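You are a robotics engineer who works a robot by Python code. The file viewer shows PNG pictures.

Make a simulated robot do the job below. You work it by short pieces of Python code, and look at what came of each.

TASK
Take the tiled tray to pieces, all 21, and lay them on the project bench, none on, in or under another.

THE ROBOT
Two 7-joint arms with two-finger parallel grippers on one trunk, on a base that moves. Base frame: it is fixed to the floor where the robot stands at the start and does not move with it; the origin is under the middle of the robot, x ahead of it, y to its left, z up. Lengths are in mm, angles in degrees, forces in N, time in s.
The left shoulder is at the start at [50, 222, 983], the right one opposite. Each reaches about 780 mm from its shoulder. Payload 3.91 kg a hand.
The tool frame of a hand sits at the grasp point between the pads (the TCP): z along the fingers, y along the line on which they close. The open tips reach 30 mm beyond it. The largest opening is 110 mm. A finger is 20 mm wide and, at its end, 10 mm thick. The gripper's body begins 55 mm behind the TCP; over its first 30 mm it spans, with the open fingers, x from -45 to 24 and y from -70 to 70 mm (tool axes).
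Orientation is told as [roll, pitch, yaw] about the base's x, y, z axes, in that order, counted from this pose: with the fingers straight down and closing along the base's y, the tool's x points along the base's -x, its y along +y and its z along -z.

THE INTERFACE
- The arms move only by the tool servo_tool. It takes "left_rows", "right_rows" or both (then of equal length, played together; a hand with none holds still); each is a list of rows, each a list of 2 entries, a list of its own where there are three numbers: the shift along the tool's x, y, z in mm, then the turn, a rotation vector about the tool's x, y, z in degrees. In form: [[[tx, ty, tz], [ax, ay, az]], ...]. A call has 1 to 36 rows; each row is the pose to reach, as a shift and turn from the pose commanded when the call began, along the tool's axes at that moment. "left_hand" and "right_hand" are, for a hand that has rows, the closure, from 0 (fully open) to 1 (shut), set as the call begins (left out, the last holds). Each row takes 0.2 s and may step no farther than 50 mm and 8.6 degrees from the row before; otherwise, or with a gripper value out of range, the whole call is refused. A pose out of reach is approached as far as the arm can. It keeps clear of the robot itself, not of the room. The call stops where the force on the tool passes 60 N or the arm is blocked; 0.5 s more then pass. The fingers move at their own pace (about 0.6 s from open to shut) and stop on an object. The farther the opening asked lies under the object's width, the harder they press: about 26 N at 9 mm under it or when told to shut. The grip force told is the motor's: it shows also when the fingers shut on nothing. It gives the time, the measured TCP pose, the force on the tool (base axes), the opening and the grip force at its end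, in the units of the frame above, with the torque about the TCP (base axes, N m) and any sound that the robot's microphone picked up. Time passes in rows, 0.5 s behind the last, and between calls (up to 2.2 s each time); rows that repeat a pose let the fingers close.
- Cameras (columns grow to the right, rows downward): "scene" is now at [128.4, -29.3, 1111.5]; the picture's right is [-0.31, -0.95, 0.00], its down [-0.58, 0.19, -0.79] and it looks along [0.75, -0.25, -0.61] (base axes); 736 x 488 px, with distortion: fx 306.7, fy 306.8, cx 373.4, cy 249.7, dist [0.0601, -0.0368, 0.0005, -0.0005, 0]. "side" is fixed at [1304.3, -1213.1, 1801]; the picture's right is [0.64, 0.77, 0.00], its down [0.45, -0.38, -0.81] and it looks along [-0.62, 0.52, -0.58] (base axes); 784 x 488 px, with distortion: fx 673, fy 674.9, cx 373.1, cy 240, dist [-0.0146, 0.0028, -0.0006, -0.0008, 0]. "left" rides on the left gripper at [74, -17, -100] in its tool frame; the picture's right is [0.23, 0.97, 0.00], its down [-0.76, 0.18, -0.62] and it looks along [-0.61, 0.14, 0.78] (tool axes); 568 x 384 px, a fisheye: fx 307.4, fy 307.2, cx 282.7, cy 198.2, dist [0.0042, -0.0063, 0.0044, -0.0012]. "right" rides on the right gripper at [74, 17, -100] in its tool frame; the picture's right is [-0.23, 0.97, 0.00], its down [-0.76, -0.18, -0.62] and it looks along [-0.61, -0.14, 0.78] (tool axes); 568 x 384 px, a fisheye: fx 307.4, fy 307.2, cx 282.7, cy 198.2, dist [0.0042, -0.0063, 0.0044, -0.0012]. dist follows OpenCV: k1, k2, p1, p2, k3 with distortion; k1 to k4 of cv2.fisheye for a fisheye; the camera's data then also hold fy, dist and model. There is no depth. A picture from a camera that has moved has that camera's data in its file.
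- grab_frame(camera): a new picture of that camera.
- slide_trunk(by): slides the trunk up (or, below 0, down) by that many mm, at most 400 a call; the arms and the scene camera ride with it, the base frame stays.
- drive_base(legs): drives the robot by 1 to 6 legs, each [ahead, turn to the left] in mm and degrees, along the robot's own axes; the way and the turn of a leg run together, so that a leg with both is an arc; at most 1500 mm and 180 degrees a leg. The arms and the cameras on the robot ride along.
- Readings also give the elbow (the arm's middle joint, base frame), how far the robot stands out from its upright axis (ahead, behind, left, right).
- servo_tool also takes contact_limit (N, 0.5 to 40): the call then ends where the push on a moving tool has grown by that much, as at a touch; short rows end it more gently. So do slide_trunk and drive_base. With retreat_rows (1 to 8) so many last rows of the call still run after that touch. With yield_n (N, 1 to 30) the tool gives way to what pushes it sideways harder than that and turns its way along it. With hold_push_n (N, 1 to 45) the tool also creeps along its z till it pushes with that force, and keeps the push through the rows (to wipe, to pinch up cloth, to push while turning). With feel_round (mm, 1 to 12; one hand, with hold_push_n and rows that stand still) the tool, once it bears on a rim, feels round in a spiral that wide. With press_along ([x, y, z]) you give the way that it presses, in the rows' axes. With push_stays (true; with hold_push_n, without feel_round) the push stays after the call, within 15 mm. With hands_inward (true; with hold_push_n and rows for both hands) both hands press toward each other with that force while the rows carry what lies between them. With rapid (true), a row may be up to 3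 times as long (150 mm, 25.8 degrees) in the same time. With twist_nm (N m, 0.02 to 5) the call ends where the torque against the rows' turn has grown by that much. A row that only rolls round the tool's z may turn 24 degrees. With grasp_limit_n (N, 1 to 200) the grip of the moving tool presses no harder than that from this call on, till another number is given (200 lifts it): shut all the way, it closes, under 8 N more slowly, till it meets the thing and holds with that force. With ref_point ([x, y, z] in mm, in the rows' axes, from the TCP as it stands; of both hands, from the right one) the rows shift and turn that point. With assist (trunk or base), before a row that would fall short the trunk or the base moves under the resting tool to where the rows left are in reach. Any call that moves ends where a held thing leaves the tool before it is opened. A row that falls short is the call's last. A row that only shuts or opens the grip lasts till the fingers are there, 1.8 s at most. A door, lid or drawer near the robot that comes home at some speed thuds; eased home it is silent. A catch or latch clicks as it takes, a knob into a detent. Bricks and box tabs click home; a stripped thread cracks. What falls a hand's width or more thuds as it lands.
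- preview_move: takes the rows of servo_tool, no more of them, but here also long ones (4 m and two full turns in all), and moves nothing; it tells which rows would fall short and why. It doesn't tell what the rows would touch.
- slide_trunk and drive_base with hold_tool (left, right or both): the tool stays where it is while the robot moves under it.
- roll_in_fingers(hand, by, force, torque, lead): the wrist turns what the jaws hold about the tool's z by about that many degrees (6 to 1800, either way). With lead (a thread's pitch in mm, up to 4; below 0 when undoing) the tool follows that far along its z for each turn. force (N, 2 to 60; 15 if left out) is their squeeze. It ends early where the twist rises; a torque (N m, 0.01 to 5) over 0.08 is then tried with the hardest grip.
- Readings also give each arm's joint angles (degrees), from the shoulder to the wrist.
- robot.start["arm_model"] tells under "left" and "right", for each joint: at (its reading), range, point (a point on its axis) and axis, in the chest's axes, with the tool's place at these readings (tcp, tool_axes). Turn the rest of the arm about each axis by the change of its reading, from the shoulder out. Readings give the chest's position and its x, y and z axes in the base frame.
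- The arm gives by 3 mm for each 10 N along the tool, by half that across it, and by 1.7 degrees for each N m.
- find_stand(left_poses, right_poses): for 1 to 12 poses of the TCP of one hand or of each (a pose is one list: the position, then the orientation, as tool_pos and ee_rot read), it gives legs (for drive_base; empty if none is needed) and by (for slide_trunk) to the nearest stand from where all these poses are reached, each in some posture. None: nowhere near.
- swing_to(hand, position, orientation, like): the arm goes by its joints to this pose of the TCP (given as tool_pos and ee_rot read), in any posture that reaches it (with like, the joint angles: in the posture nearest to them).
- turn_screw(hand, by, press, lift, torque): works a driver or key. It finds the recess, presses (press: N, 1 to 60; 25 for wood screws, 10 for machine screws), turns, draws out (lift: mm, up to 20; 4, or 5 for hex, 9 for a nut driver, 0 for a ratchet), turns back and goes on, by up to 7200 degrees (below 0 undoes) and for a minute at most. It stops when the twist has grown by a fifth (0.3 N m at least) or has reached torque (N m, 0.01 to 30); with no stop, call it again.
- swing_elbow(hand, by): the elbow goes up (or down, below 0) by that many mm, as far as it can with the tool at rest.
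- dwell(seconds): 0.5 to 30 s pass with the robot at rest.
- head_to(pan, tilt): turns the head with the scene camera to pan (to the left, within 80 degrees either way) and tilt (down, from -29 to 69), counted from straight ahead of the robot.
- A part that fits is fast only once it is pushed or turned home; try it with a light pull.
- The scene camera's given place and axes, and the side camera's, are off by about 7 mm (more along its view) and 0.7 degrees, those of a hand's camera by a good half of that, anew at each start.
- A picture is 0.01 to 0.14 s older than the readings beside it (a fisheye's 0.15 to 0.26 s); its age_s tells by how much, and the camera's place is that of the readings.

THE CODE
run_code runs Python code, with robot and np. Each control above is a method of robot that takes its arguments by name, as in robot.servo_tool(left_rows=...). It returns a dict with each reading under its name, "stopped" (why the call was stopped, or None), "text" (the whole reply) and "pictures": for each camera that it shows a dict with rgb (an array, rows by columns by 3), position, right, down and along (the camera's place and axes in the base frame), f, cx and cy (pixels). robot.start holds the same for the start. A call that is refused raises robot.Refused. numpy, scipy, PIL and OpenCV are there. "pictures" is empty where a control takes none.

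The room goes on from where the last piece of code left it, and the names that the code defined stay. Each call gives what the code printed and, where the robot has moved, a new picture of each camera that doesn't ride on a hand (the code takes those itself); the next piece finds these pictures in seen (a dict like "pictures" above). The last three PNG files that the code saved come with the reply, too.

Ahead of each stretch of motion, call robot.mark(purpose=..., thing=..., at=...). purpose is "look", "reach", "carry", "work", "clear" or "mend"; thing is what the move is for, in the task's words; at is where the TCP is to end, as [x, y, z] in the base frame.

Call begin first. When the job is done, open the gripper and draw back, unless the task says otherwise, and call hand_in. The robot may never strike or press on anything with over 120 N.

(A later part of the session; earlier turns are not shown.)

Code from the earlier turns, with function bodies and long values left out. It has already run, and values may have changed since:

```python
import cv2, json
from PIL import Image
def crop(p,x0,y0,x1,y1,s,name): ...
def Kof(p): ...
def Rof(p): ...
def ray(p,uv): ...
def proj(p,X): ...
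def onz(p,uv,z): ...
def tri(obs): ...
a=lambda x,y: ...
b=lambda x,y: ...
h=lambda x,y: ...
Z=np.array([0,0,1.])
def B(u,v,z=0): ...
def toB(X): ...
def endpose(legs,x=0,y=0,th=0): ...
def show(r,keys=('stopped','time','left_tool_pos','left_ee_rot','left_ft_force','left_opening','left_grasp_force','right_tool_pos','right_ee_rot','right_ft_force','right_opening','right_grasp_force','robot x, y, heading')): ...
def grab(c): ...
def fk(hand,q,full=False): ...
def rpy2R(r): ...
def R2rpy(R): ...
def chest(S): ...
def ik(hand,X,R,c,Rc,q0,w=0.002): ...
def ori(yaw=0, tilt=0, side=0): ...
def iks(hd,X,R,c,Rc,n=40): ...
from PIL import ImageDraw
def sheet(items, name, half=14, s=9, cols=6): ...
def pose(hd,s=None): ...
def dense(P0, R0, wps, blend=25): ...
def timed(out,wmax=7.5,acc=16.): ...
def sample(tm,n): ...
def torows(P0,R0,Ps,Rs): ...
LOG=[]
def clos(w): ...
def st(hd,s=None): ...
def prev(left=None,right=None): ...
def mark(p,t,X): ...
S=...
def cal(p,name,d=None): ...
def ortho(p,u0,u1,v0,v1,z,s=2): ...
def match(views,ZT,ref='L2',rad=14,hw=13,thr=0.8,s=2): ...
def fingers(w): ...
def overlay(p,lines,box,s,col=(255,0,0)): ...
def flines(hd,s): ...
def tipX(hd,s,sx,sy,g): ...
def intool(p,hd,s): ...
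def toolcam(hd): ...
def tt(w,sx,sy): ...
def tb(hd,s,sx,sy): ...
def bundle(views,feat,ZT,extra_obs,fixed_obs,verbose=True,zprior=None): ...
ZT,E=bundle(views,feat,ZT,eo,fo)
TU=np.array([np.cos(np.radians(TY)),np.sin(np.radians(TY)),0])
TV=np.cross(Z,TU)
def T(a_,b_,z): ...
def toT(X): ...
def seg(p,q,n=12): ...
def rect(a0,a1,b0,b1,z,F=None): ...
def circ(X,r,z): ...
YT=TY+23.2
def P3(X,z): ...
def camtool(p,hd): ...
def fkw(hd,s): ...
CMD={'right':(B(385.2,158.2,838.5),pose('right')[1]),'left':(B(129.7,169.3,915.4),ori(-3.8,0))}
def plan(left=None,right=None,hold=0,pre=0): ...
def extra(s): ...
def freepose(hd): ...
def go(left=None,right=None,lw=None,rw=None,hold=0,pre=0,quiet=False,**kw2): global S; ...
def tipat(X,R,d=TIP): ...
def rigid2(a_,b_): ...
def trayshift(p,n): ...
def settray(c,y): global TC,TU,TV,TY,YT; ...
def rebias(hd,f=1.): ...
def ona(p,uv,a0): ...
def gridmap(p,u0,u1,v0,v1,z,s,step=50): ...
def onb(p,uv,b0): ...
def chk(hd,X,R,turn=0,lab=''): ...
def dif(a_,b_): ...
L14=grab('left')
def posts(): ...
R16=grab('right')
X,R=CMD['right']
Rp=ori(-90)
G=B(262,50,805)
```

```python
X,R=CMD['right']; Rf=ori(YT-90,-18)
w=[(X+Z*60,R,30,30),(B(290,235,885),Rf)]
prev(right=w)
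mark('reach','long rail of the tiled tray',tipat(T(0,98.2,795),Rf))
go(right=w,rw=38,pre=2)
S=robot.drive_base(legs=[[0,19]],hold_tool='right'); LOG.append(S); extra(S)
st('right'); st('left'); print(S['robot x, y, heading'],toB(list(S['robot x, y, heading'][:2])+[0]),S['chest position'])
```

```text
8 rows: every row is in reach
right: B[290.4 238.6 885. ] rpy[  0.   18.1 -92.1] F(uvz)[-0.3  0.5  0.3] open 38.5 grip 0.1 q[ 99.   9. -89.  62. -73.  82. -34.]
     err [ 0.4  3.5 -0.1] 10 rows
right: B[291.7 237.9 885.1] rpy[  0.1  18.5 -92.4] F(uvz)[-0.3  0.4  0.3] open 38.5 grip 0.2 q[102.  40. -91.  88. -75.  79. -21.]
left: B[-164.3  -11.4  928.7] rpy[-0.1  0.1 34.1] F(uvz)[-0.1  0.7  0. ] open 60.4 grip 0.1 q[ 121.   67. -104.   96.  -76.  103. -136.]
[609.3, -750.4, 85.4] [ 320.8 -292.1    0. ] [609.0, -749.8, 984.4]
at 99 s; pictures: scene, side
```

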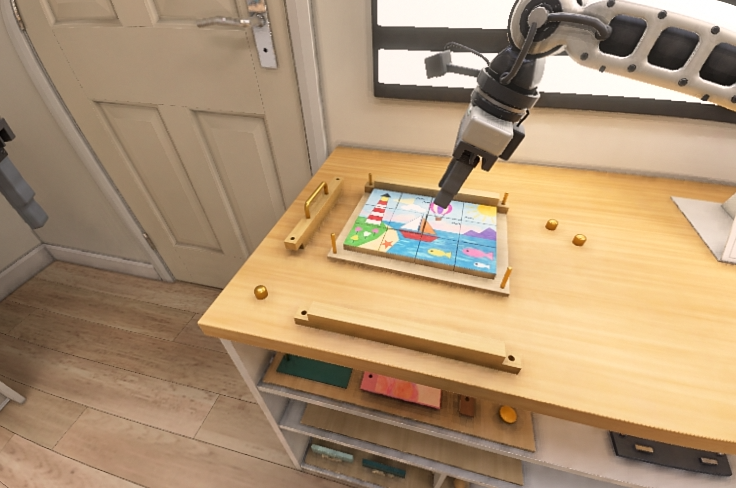

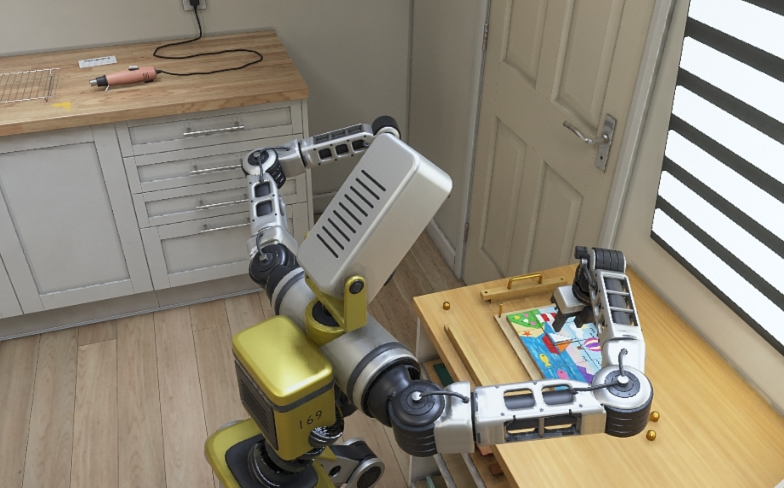

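```python
CMD['right']=pose('right'); CMD['left']=pose('left')
cN,RcN=chest(S); qR=np.array(S['right_joint angles'])
sc17=seen['scene']; trayshift(sc17,'scene')
Rf=ori(YT-90,-20); G=tipat(T(0,98.2,799.3),Rf,19)
chk('right',G,Rf); chk('right',G+Z*54,Rf)
w=[(G+Z*48-TV*8,Rf,None,15),(G+Z*22,Rf,20,6),(G,Rf,10)]
prev(right=w+[(G+Z*54,Rf)])
go(right=w)
R17=grab('right')
lines=posts()+[rect(-117.8,117.8,88.6,107.8,804.5)]
overlay(cal(R17,'right'),lines,(100,0,500,290),3).save('a.png')
```

```text
scene 16 shift uv [1.2 1.3] rot 1.14 res 0.64
right  [272.1 360.8 817.2] turn 0 [ 91.  21. -91.  42. -74.  77. -49.] 0.0 0.0
right  [272.1 360.8 871.2] turn 0 [ 97.  20. -90.  40. -73.  83. -49.] 0.0 0.0
9 rows: every row is in reach
right: B[272.2 359.5 818. ] rpy[  0.   19.9 -92.4] F(uvz)[-0.6 -0.4  0.2] open 38.5 grip 0.2 q[ 91.  21. -90.  43. -75.  78. -49.]
     err [ 0.2 -1.3  0.8] 8 rows
at 101 s; pictures: scene, side, a.png
```

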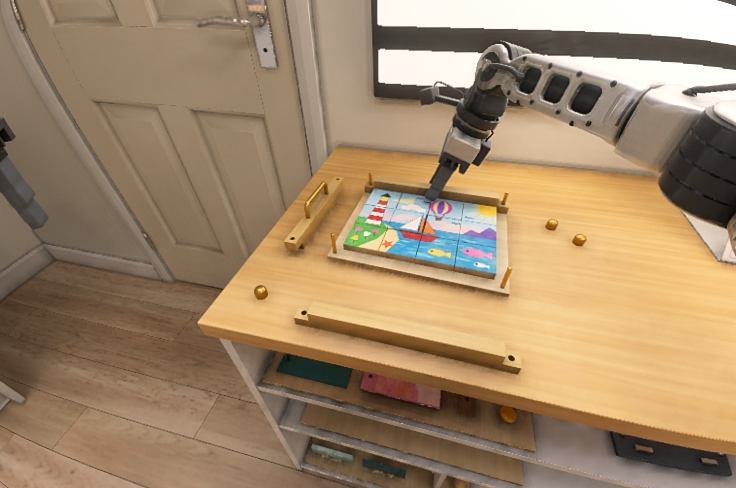

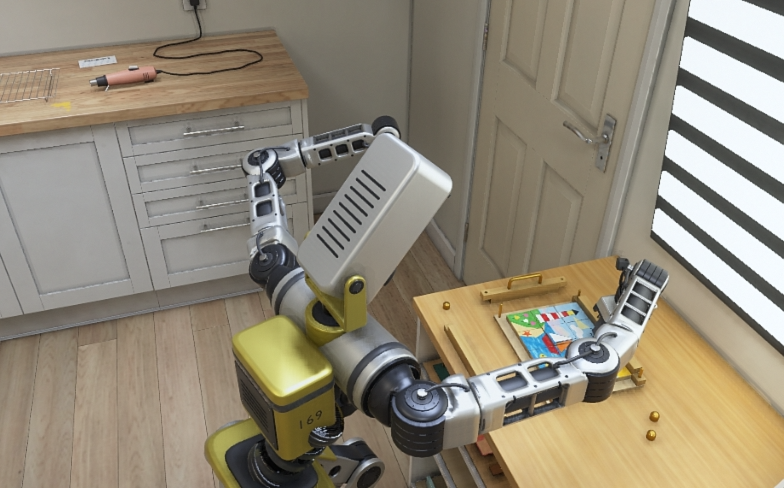

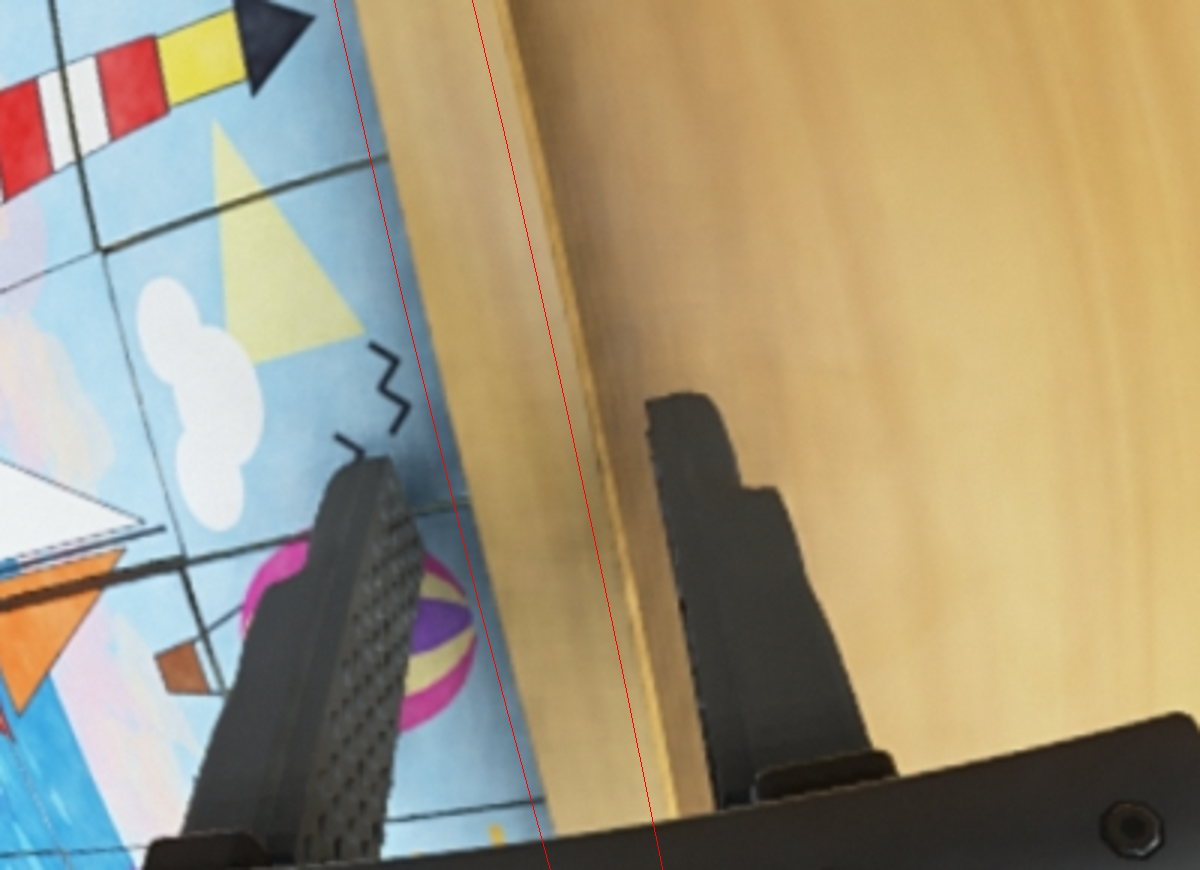

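```python
X,R=CMD['right']; G=X+TV*3
mark('work','long rail of the tiled tray',G+Z*54)
go(right=[(G,R,10)],rw=0,hold=1)
ZG=pose('right')[0][2]
assert 17<S['right_opening']<21
go(right=[(G+Z*54,R,5)],contact_limit=10)
print(S['right_wrist_torque'])
crop(grab('scene'),300,100,560,320,5,'b.png')
```

```text
right: B[272.1 362.  816.9] rpy[ -0.1  19.9 -92.4] F(uvz)[ 1.2 -2.5  1. ] open 19.1 grip 25.8 q[ 91.  20. -90.  41. -74.  78. -50.]
     err [-0.3 -1.5 -0.6] 2 rows
right: B[271.7 363.4 871.8] rpy[  0.   19.9 -92.4] F(uvz)[0.4 1.5 0.2] open 19.1 grip 25.7 q[ 96.  19. -89.  38. -74.  84. -50.]
     err [-0.6 -0.6  0.6] 11 rows
[-0.02, 0.01, -0.01]
at 104 s; pictures: scene, side, b.png
```

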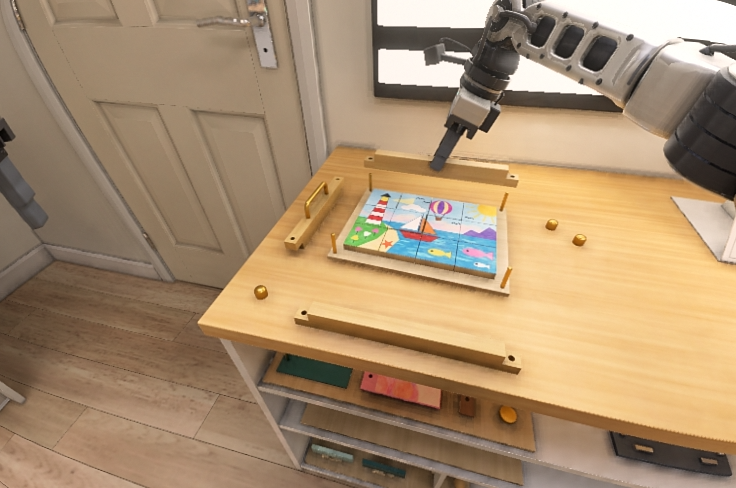

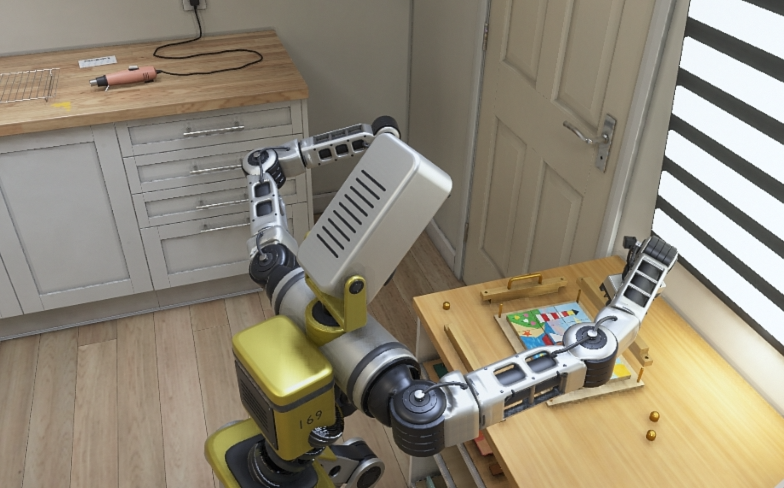

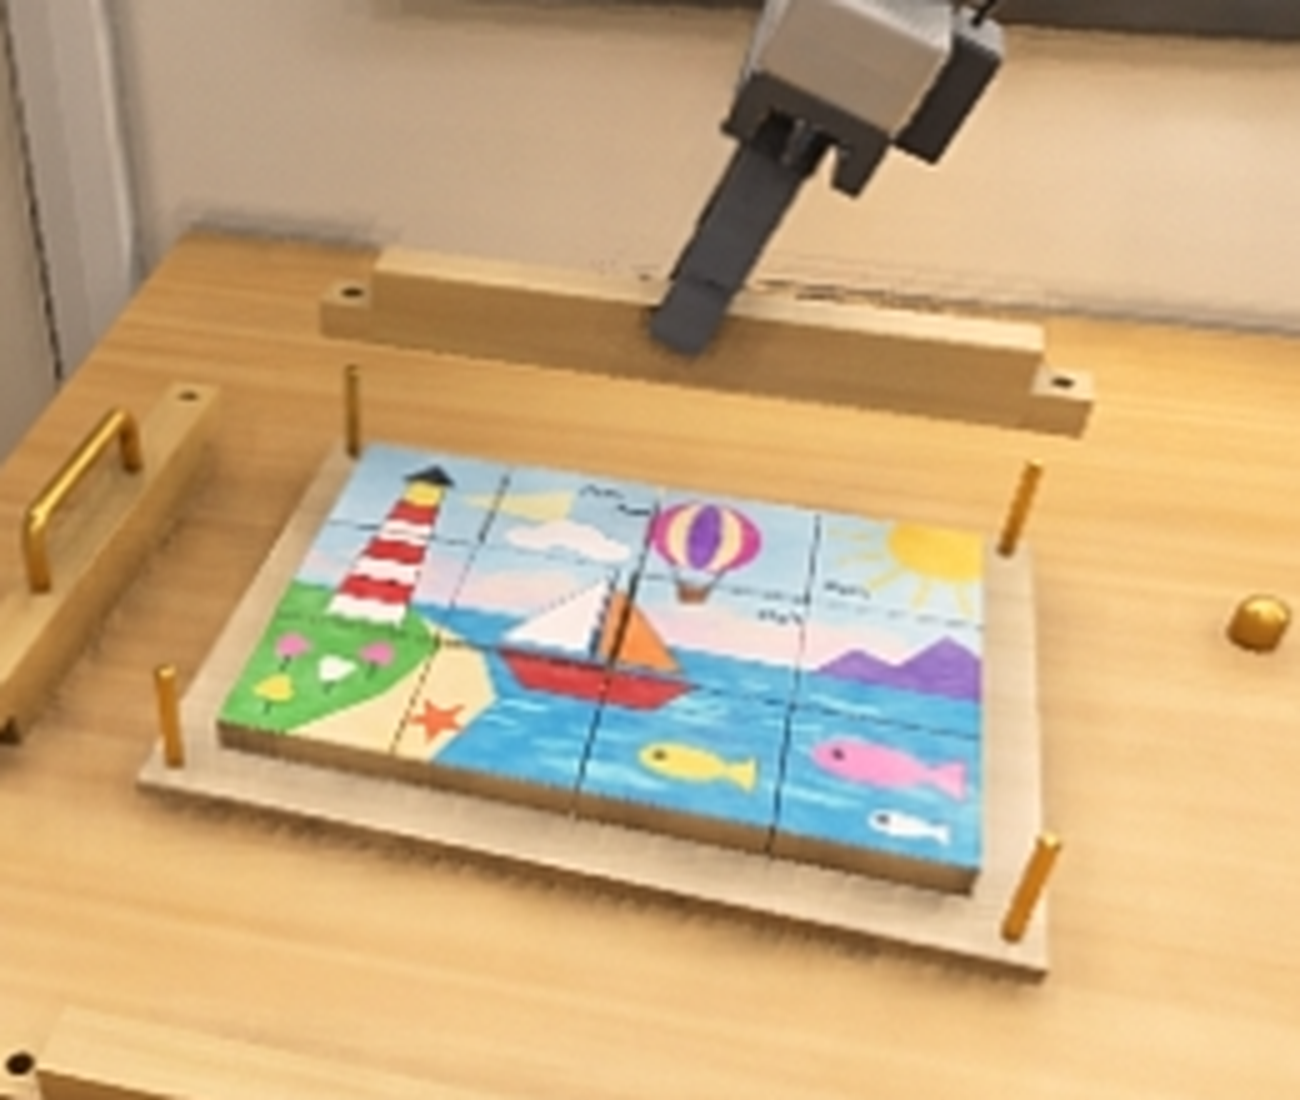

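```python
X,R=CMD['right']; Rp=ori(-90,-20); G=B(269,98,ZG-10.9)
mark('carry','long rail of the tiled tray',G)
go(right=[(B(269,104,876),Rp,36,28),(G+Z*18,Rp,25,8),(G,Rp,8)],hold=1)
print(S['right_wrist_torque'],S['right_opening'])
crop(grab('scene'),240,130,600,420,3.5,'b.png')
```

```text
right: B[268.9  97.6 806.8] rpy[  0.1  20.1 -90.2] F(uvz)[ 0.8 -0.2  8.3] open 19.1 grip 26.0 q[ 96.  44. -96. 120. -89.  66.   6.]
     err [-0.7 -0.3 -1.6] 13 rows
[-0.12, -0.08, 0.03] 19.1
at 107 s; pictures: scene, side, b.png
```

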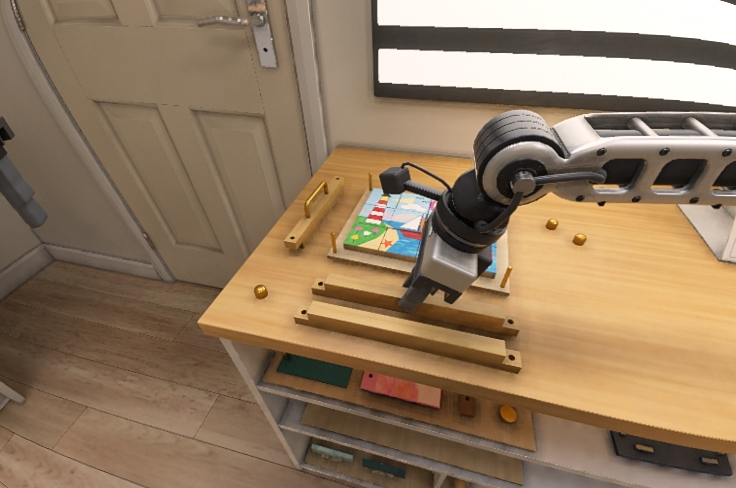

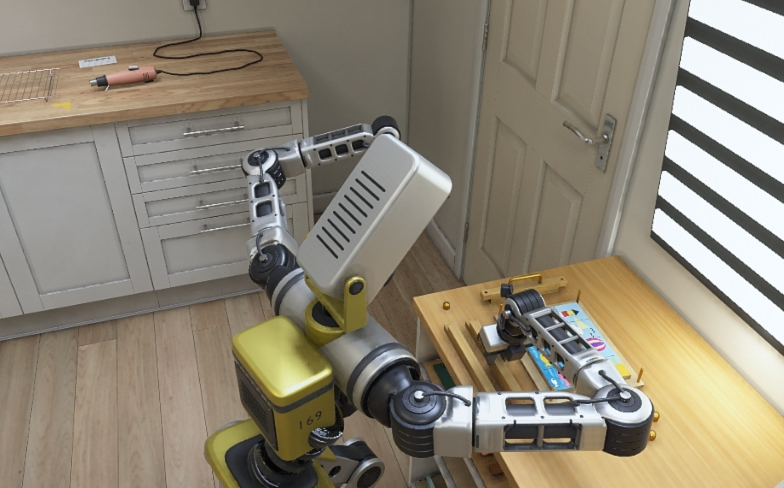

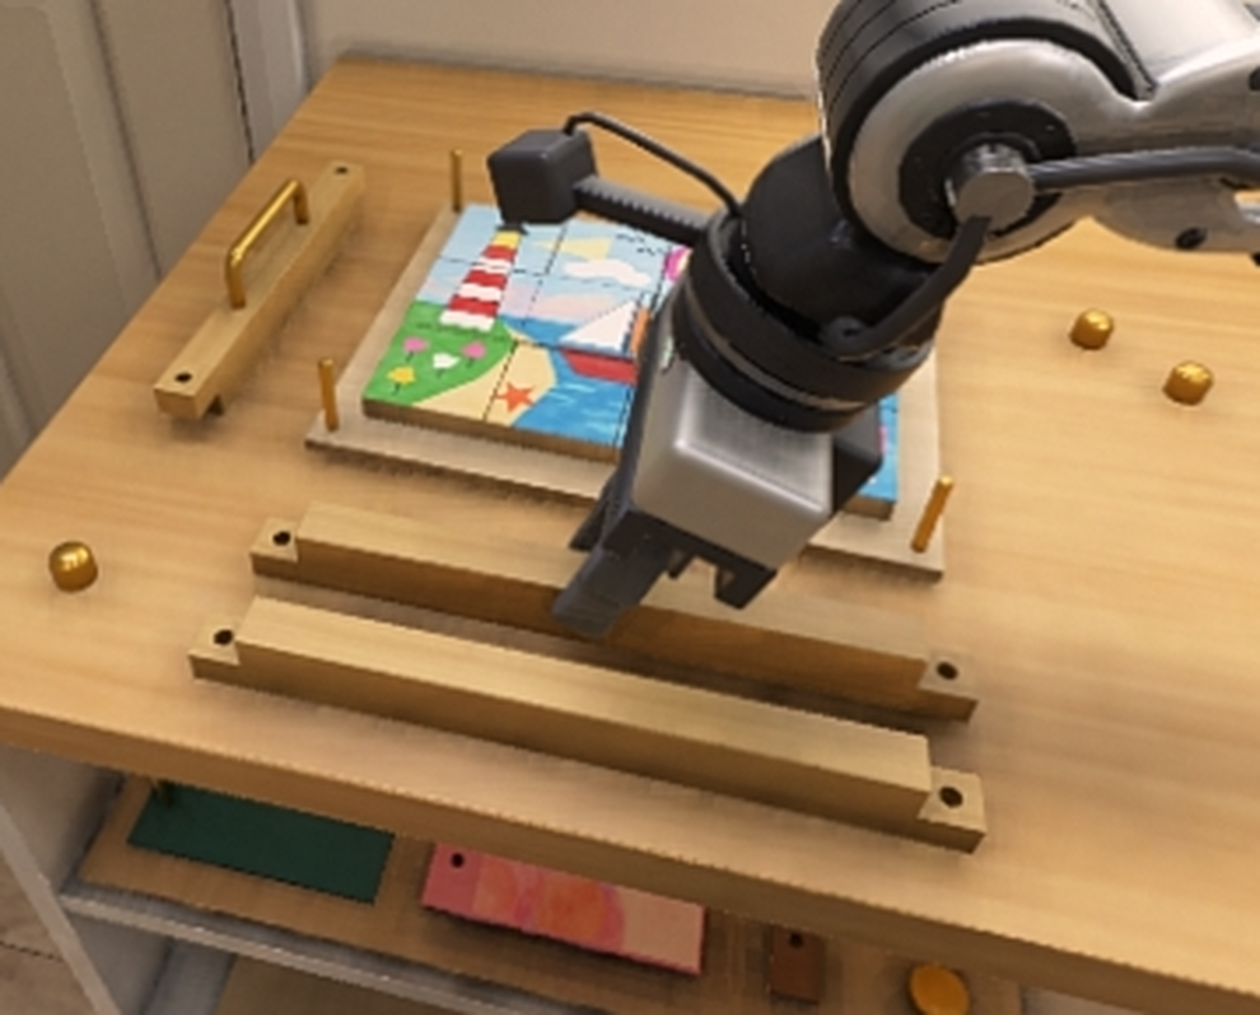

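```python
def orthoT(p,a0,a1,b0,b1,z,s=3):
    aa,bb=np.meshgrid(a0+(np.arange(int((a1-a0)*s))+.5)/s,b1-(np.arange(int((b1-b0)*s))+.5)/s)
    X=T(0,0,z)+aa.reshape(-1,1)*TU+bb.reshape(-1,1)*TV
    uv=proj(p,X).astype(np.float32).reshape(aa.shape+(2,))
    return cv2.remap(p['rgb'],uv[...,0],uv[...,1],cv2.INTER_CUBIC)
def mapT(p,z=None,box=(-160,190,-125,125),s=4,rects=()):
    a0,a1,b0,b1=box; z=z or ZT
    im=Image.fromarray(orthoT(p,a0,a1,b0,b1,z,s)); d=ImageDraw.Draw(im,'RGBA')
    for a_ in range(int(np.ceil(a0/20)*20),a1,20): d.line([((a_-a0)*s,0),((a_-a0)*s,12)],fill=(0,0,0)); d.text(((a_-a0)*s+2,12),str(a_),fill=(0,0,0))
    for b_ in range(int(np.ceil(b0/20)*20),b1,20): d.line([(0,(b1-b_)*s),(12,(b1-b_)*s)],fill=(0,0,0)); d.text((14,(b1-b_)*s-5),str(b_),fill=(0,0,0))
    for (ca,cb) in rects: d.rectangle([(ca-29.1-a0)*s,(b1-cb-29.1)*s,(ca+29.1-a0)*s,(b1-cb+29.1)*s],outline=(255,0,0,200))
    return im
grid=[((i-1.5)*58.8,(j-1)*58.8) for i in range(4) for j in range(3)]
mapT(cal(seen['scene'],'scene'),rects=grid).save('a.png')
mapT(cal(sc17,'scene'),rects=grid).save('b.png')
mapT(cal(grab('right'),'right'),rects=grid).save('c.png')
```

```text
at 107 s; pictures: a.png, b.png, c.png
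```

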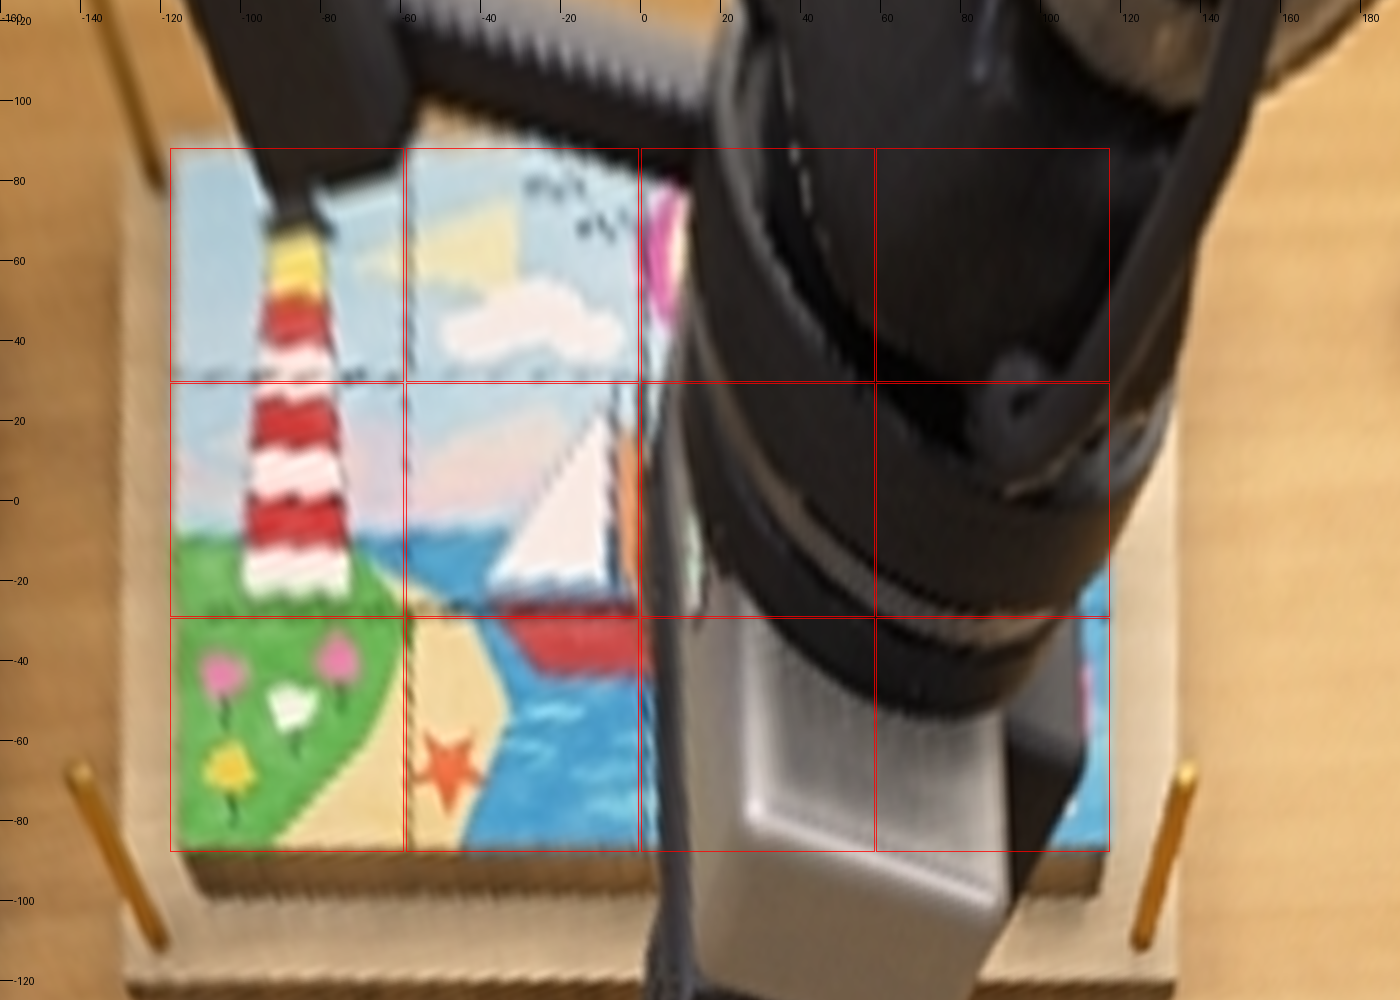

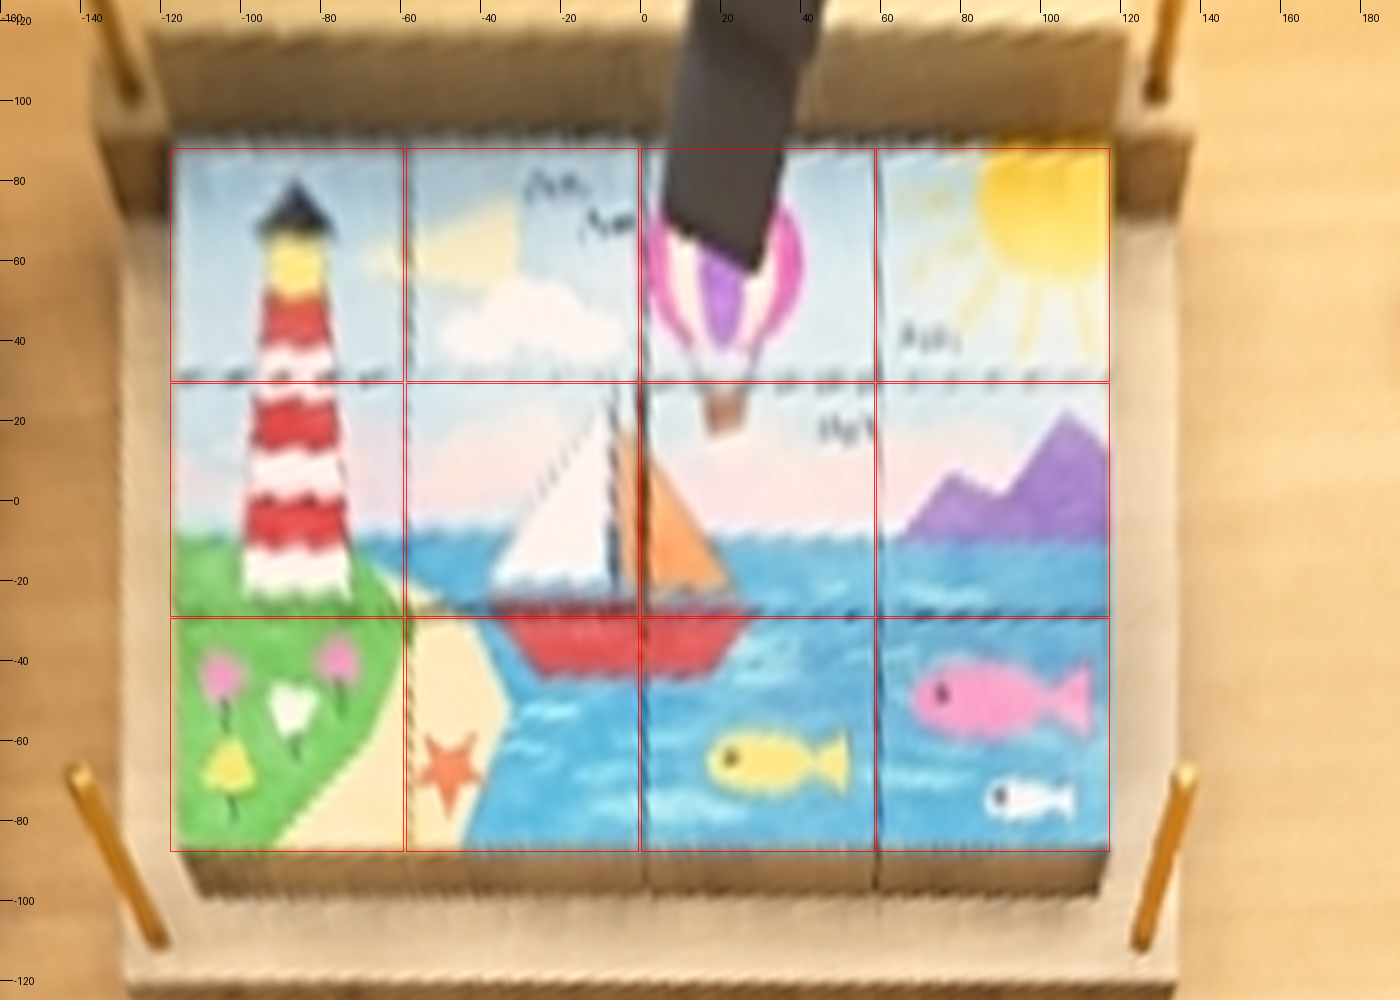

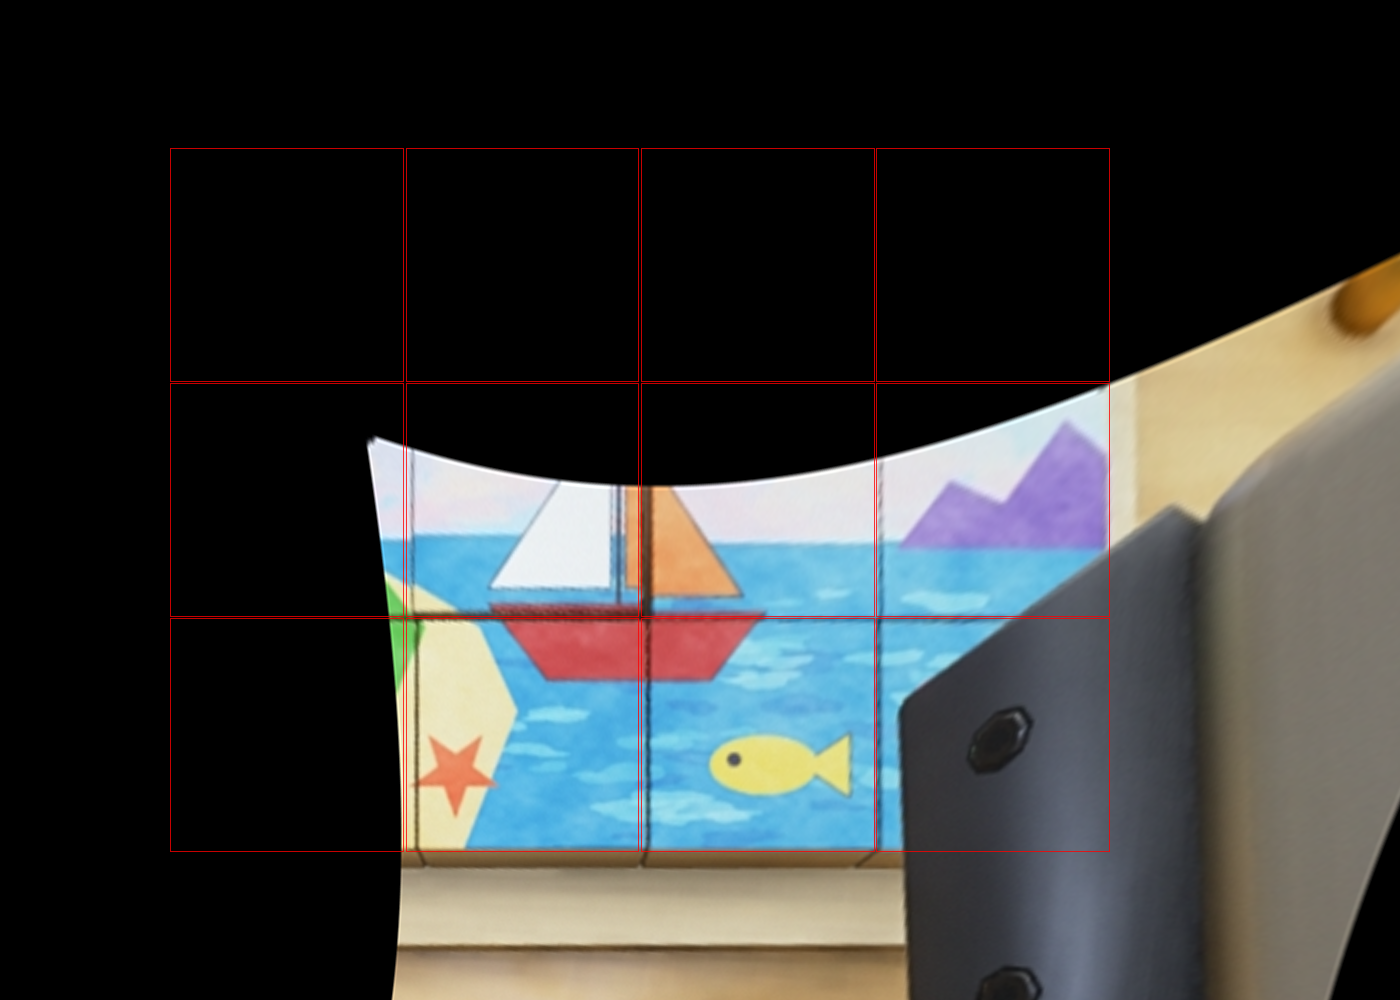

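```python
mapT(cal(R17,'right'),box=(-125,125,-40,95),s=6).save('a.png')
mapT(cal(R16,'right'),box=(-125,125,-95,60),s=6).save('b.png')
mapT(cal(L14,'left'),box=(-125,125,-70,95),s=6).save('c.png')
```

```text
at 107 s; pictures: a.png, b.png, c.png
```

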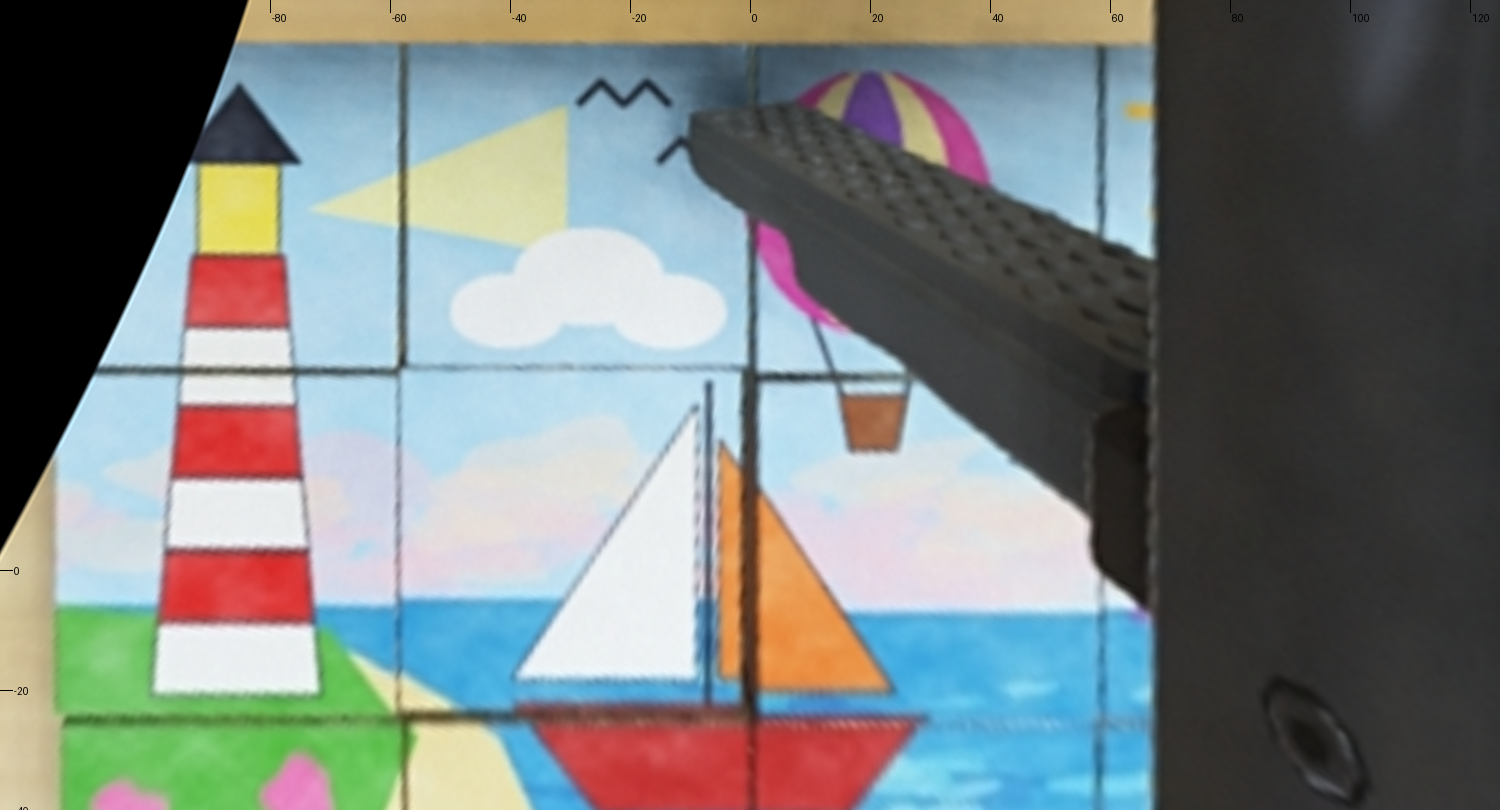

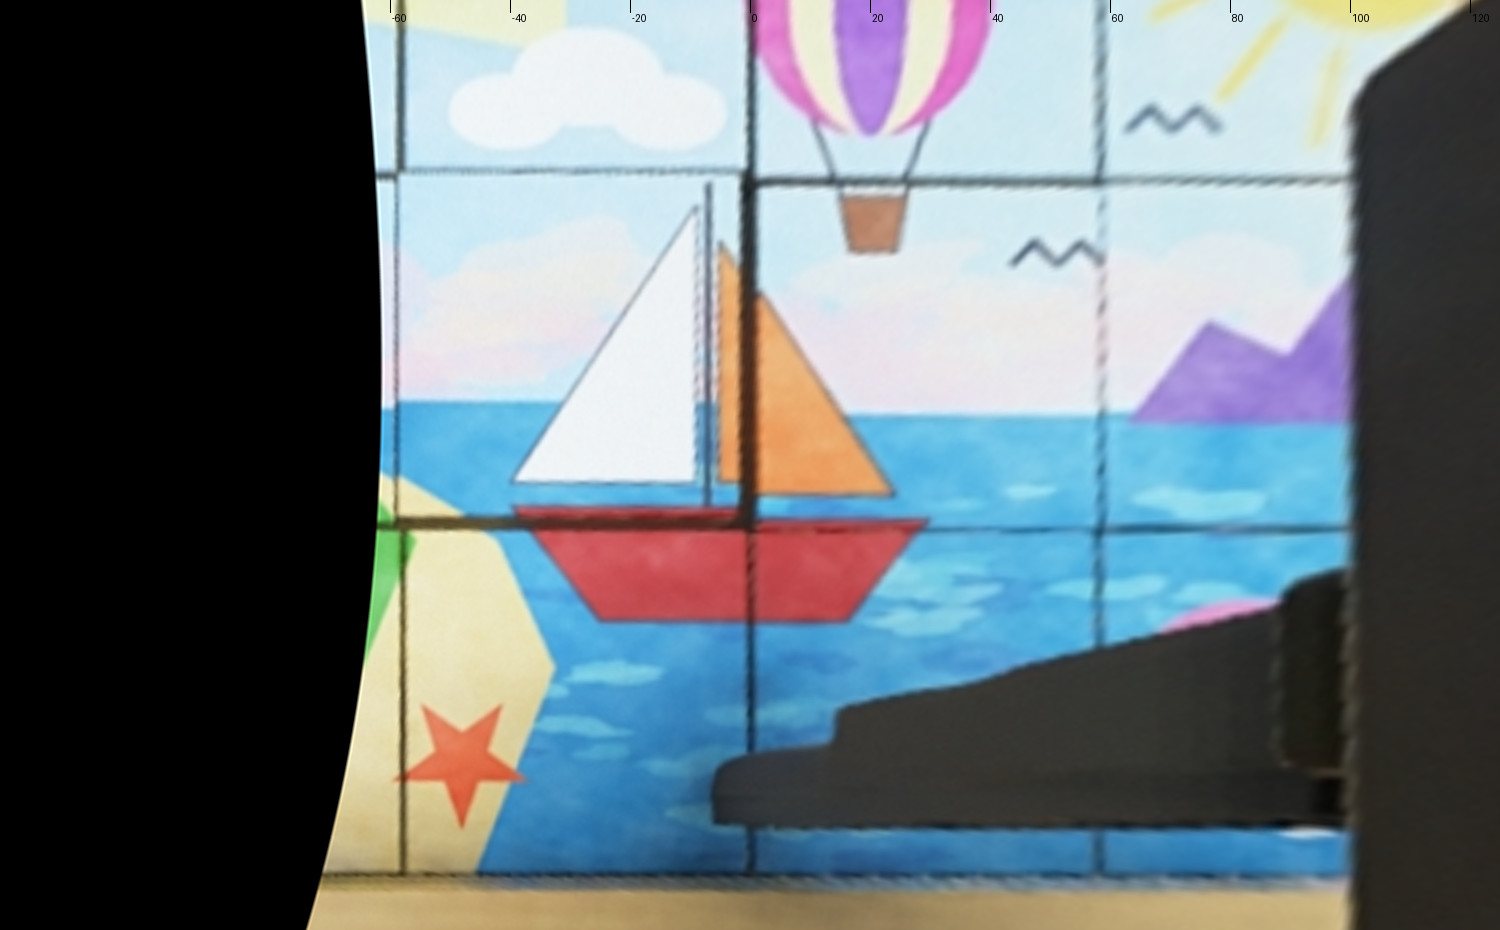

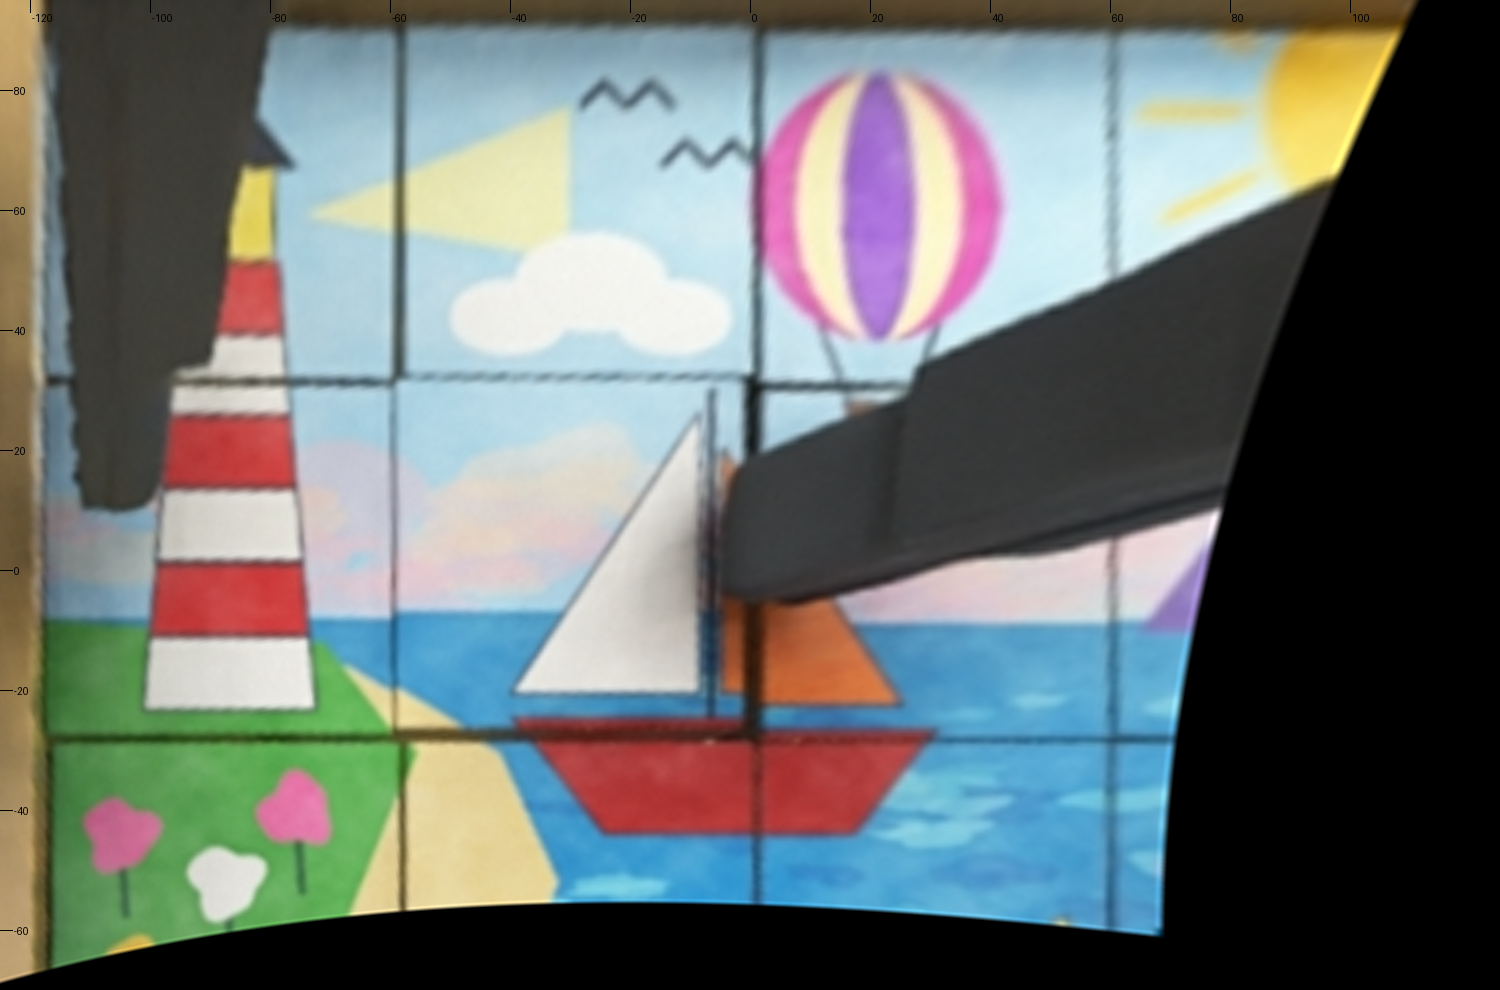

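```python
X,R=CMD['right']; R90=ori(YT-90,0); G=T(136,0.5,805)
w=[(X+Z*62,R,30,30),(G+Z*55-TU*10,R90,None,25),(G+Z*20,R90,20,6),(G,R90,10)]
prev(right=w)
mark('reach','middle row of tiles',G)
go(right=w,rw=27,pre=2)
R18=grab('right')
mapT(cal(R18,'right'),box=(-20,190,-100,100),s=5,rects=grid).save('a.png')
crop(R18,0,0,568,384,2,'b.png')
```

```text
11 rows: every row is in reach
right: B[396.9 257.9 804. ] rpy[  0.1   0.1 -92.4] F(uvz)[-0.1  1.  -0.2] open 27.7 grip 0.0 q[ 98.  47. -99.  89. -85.  86. -27.]
     err [-0.6 -0.2 -0.9] 13 rows
at 110 s; pictures: scene, side, a.png, b.png
```

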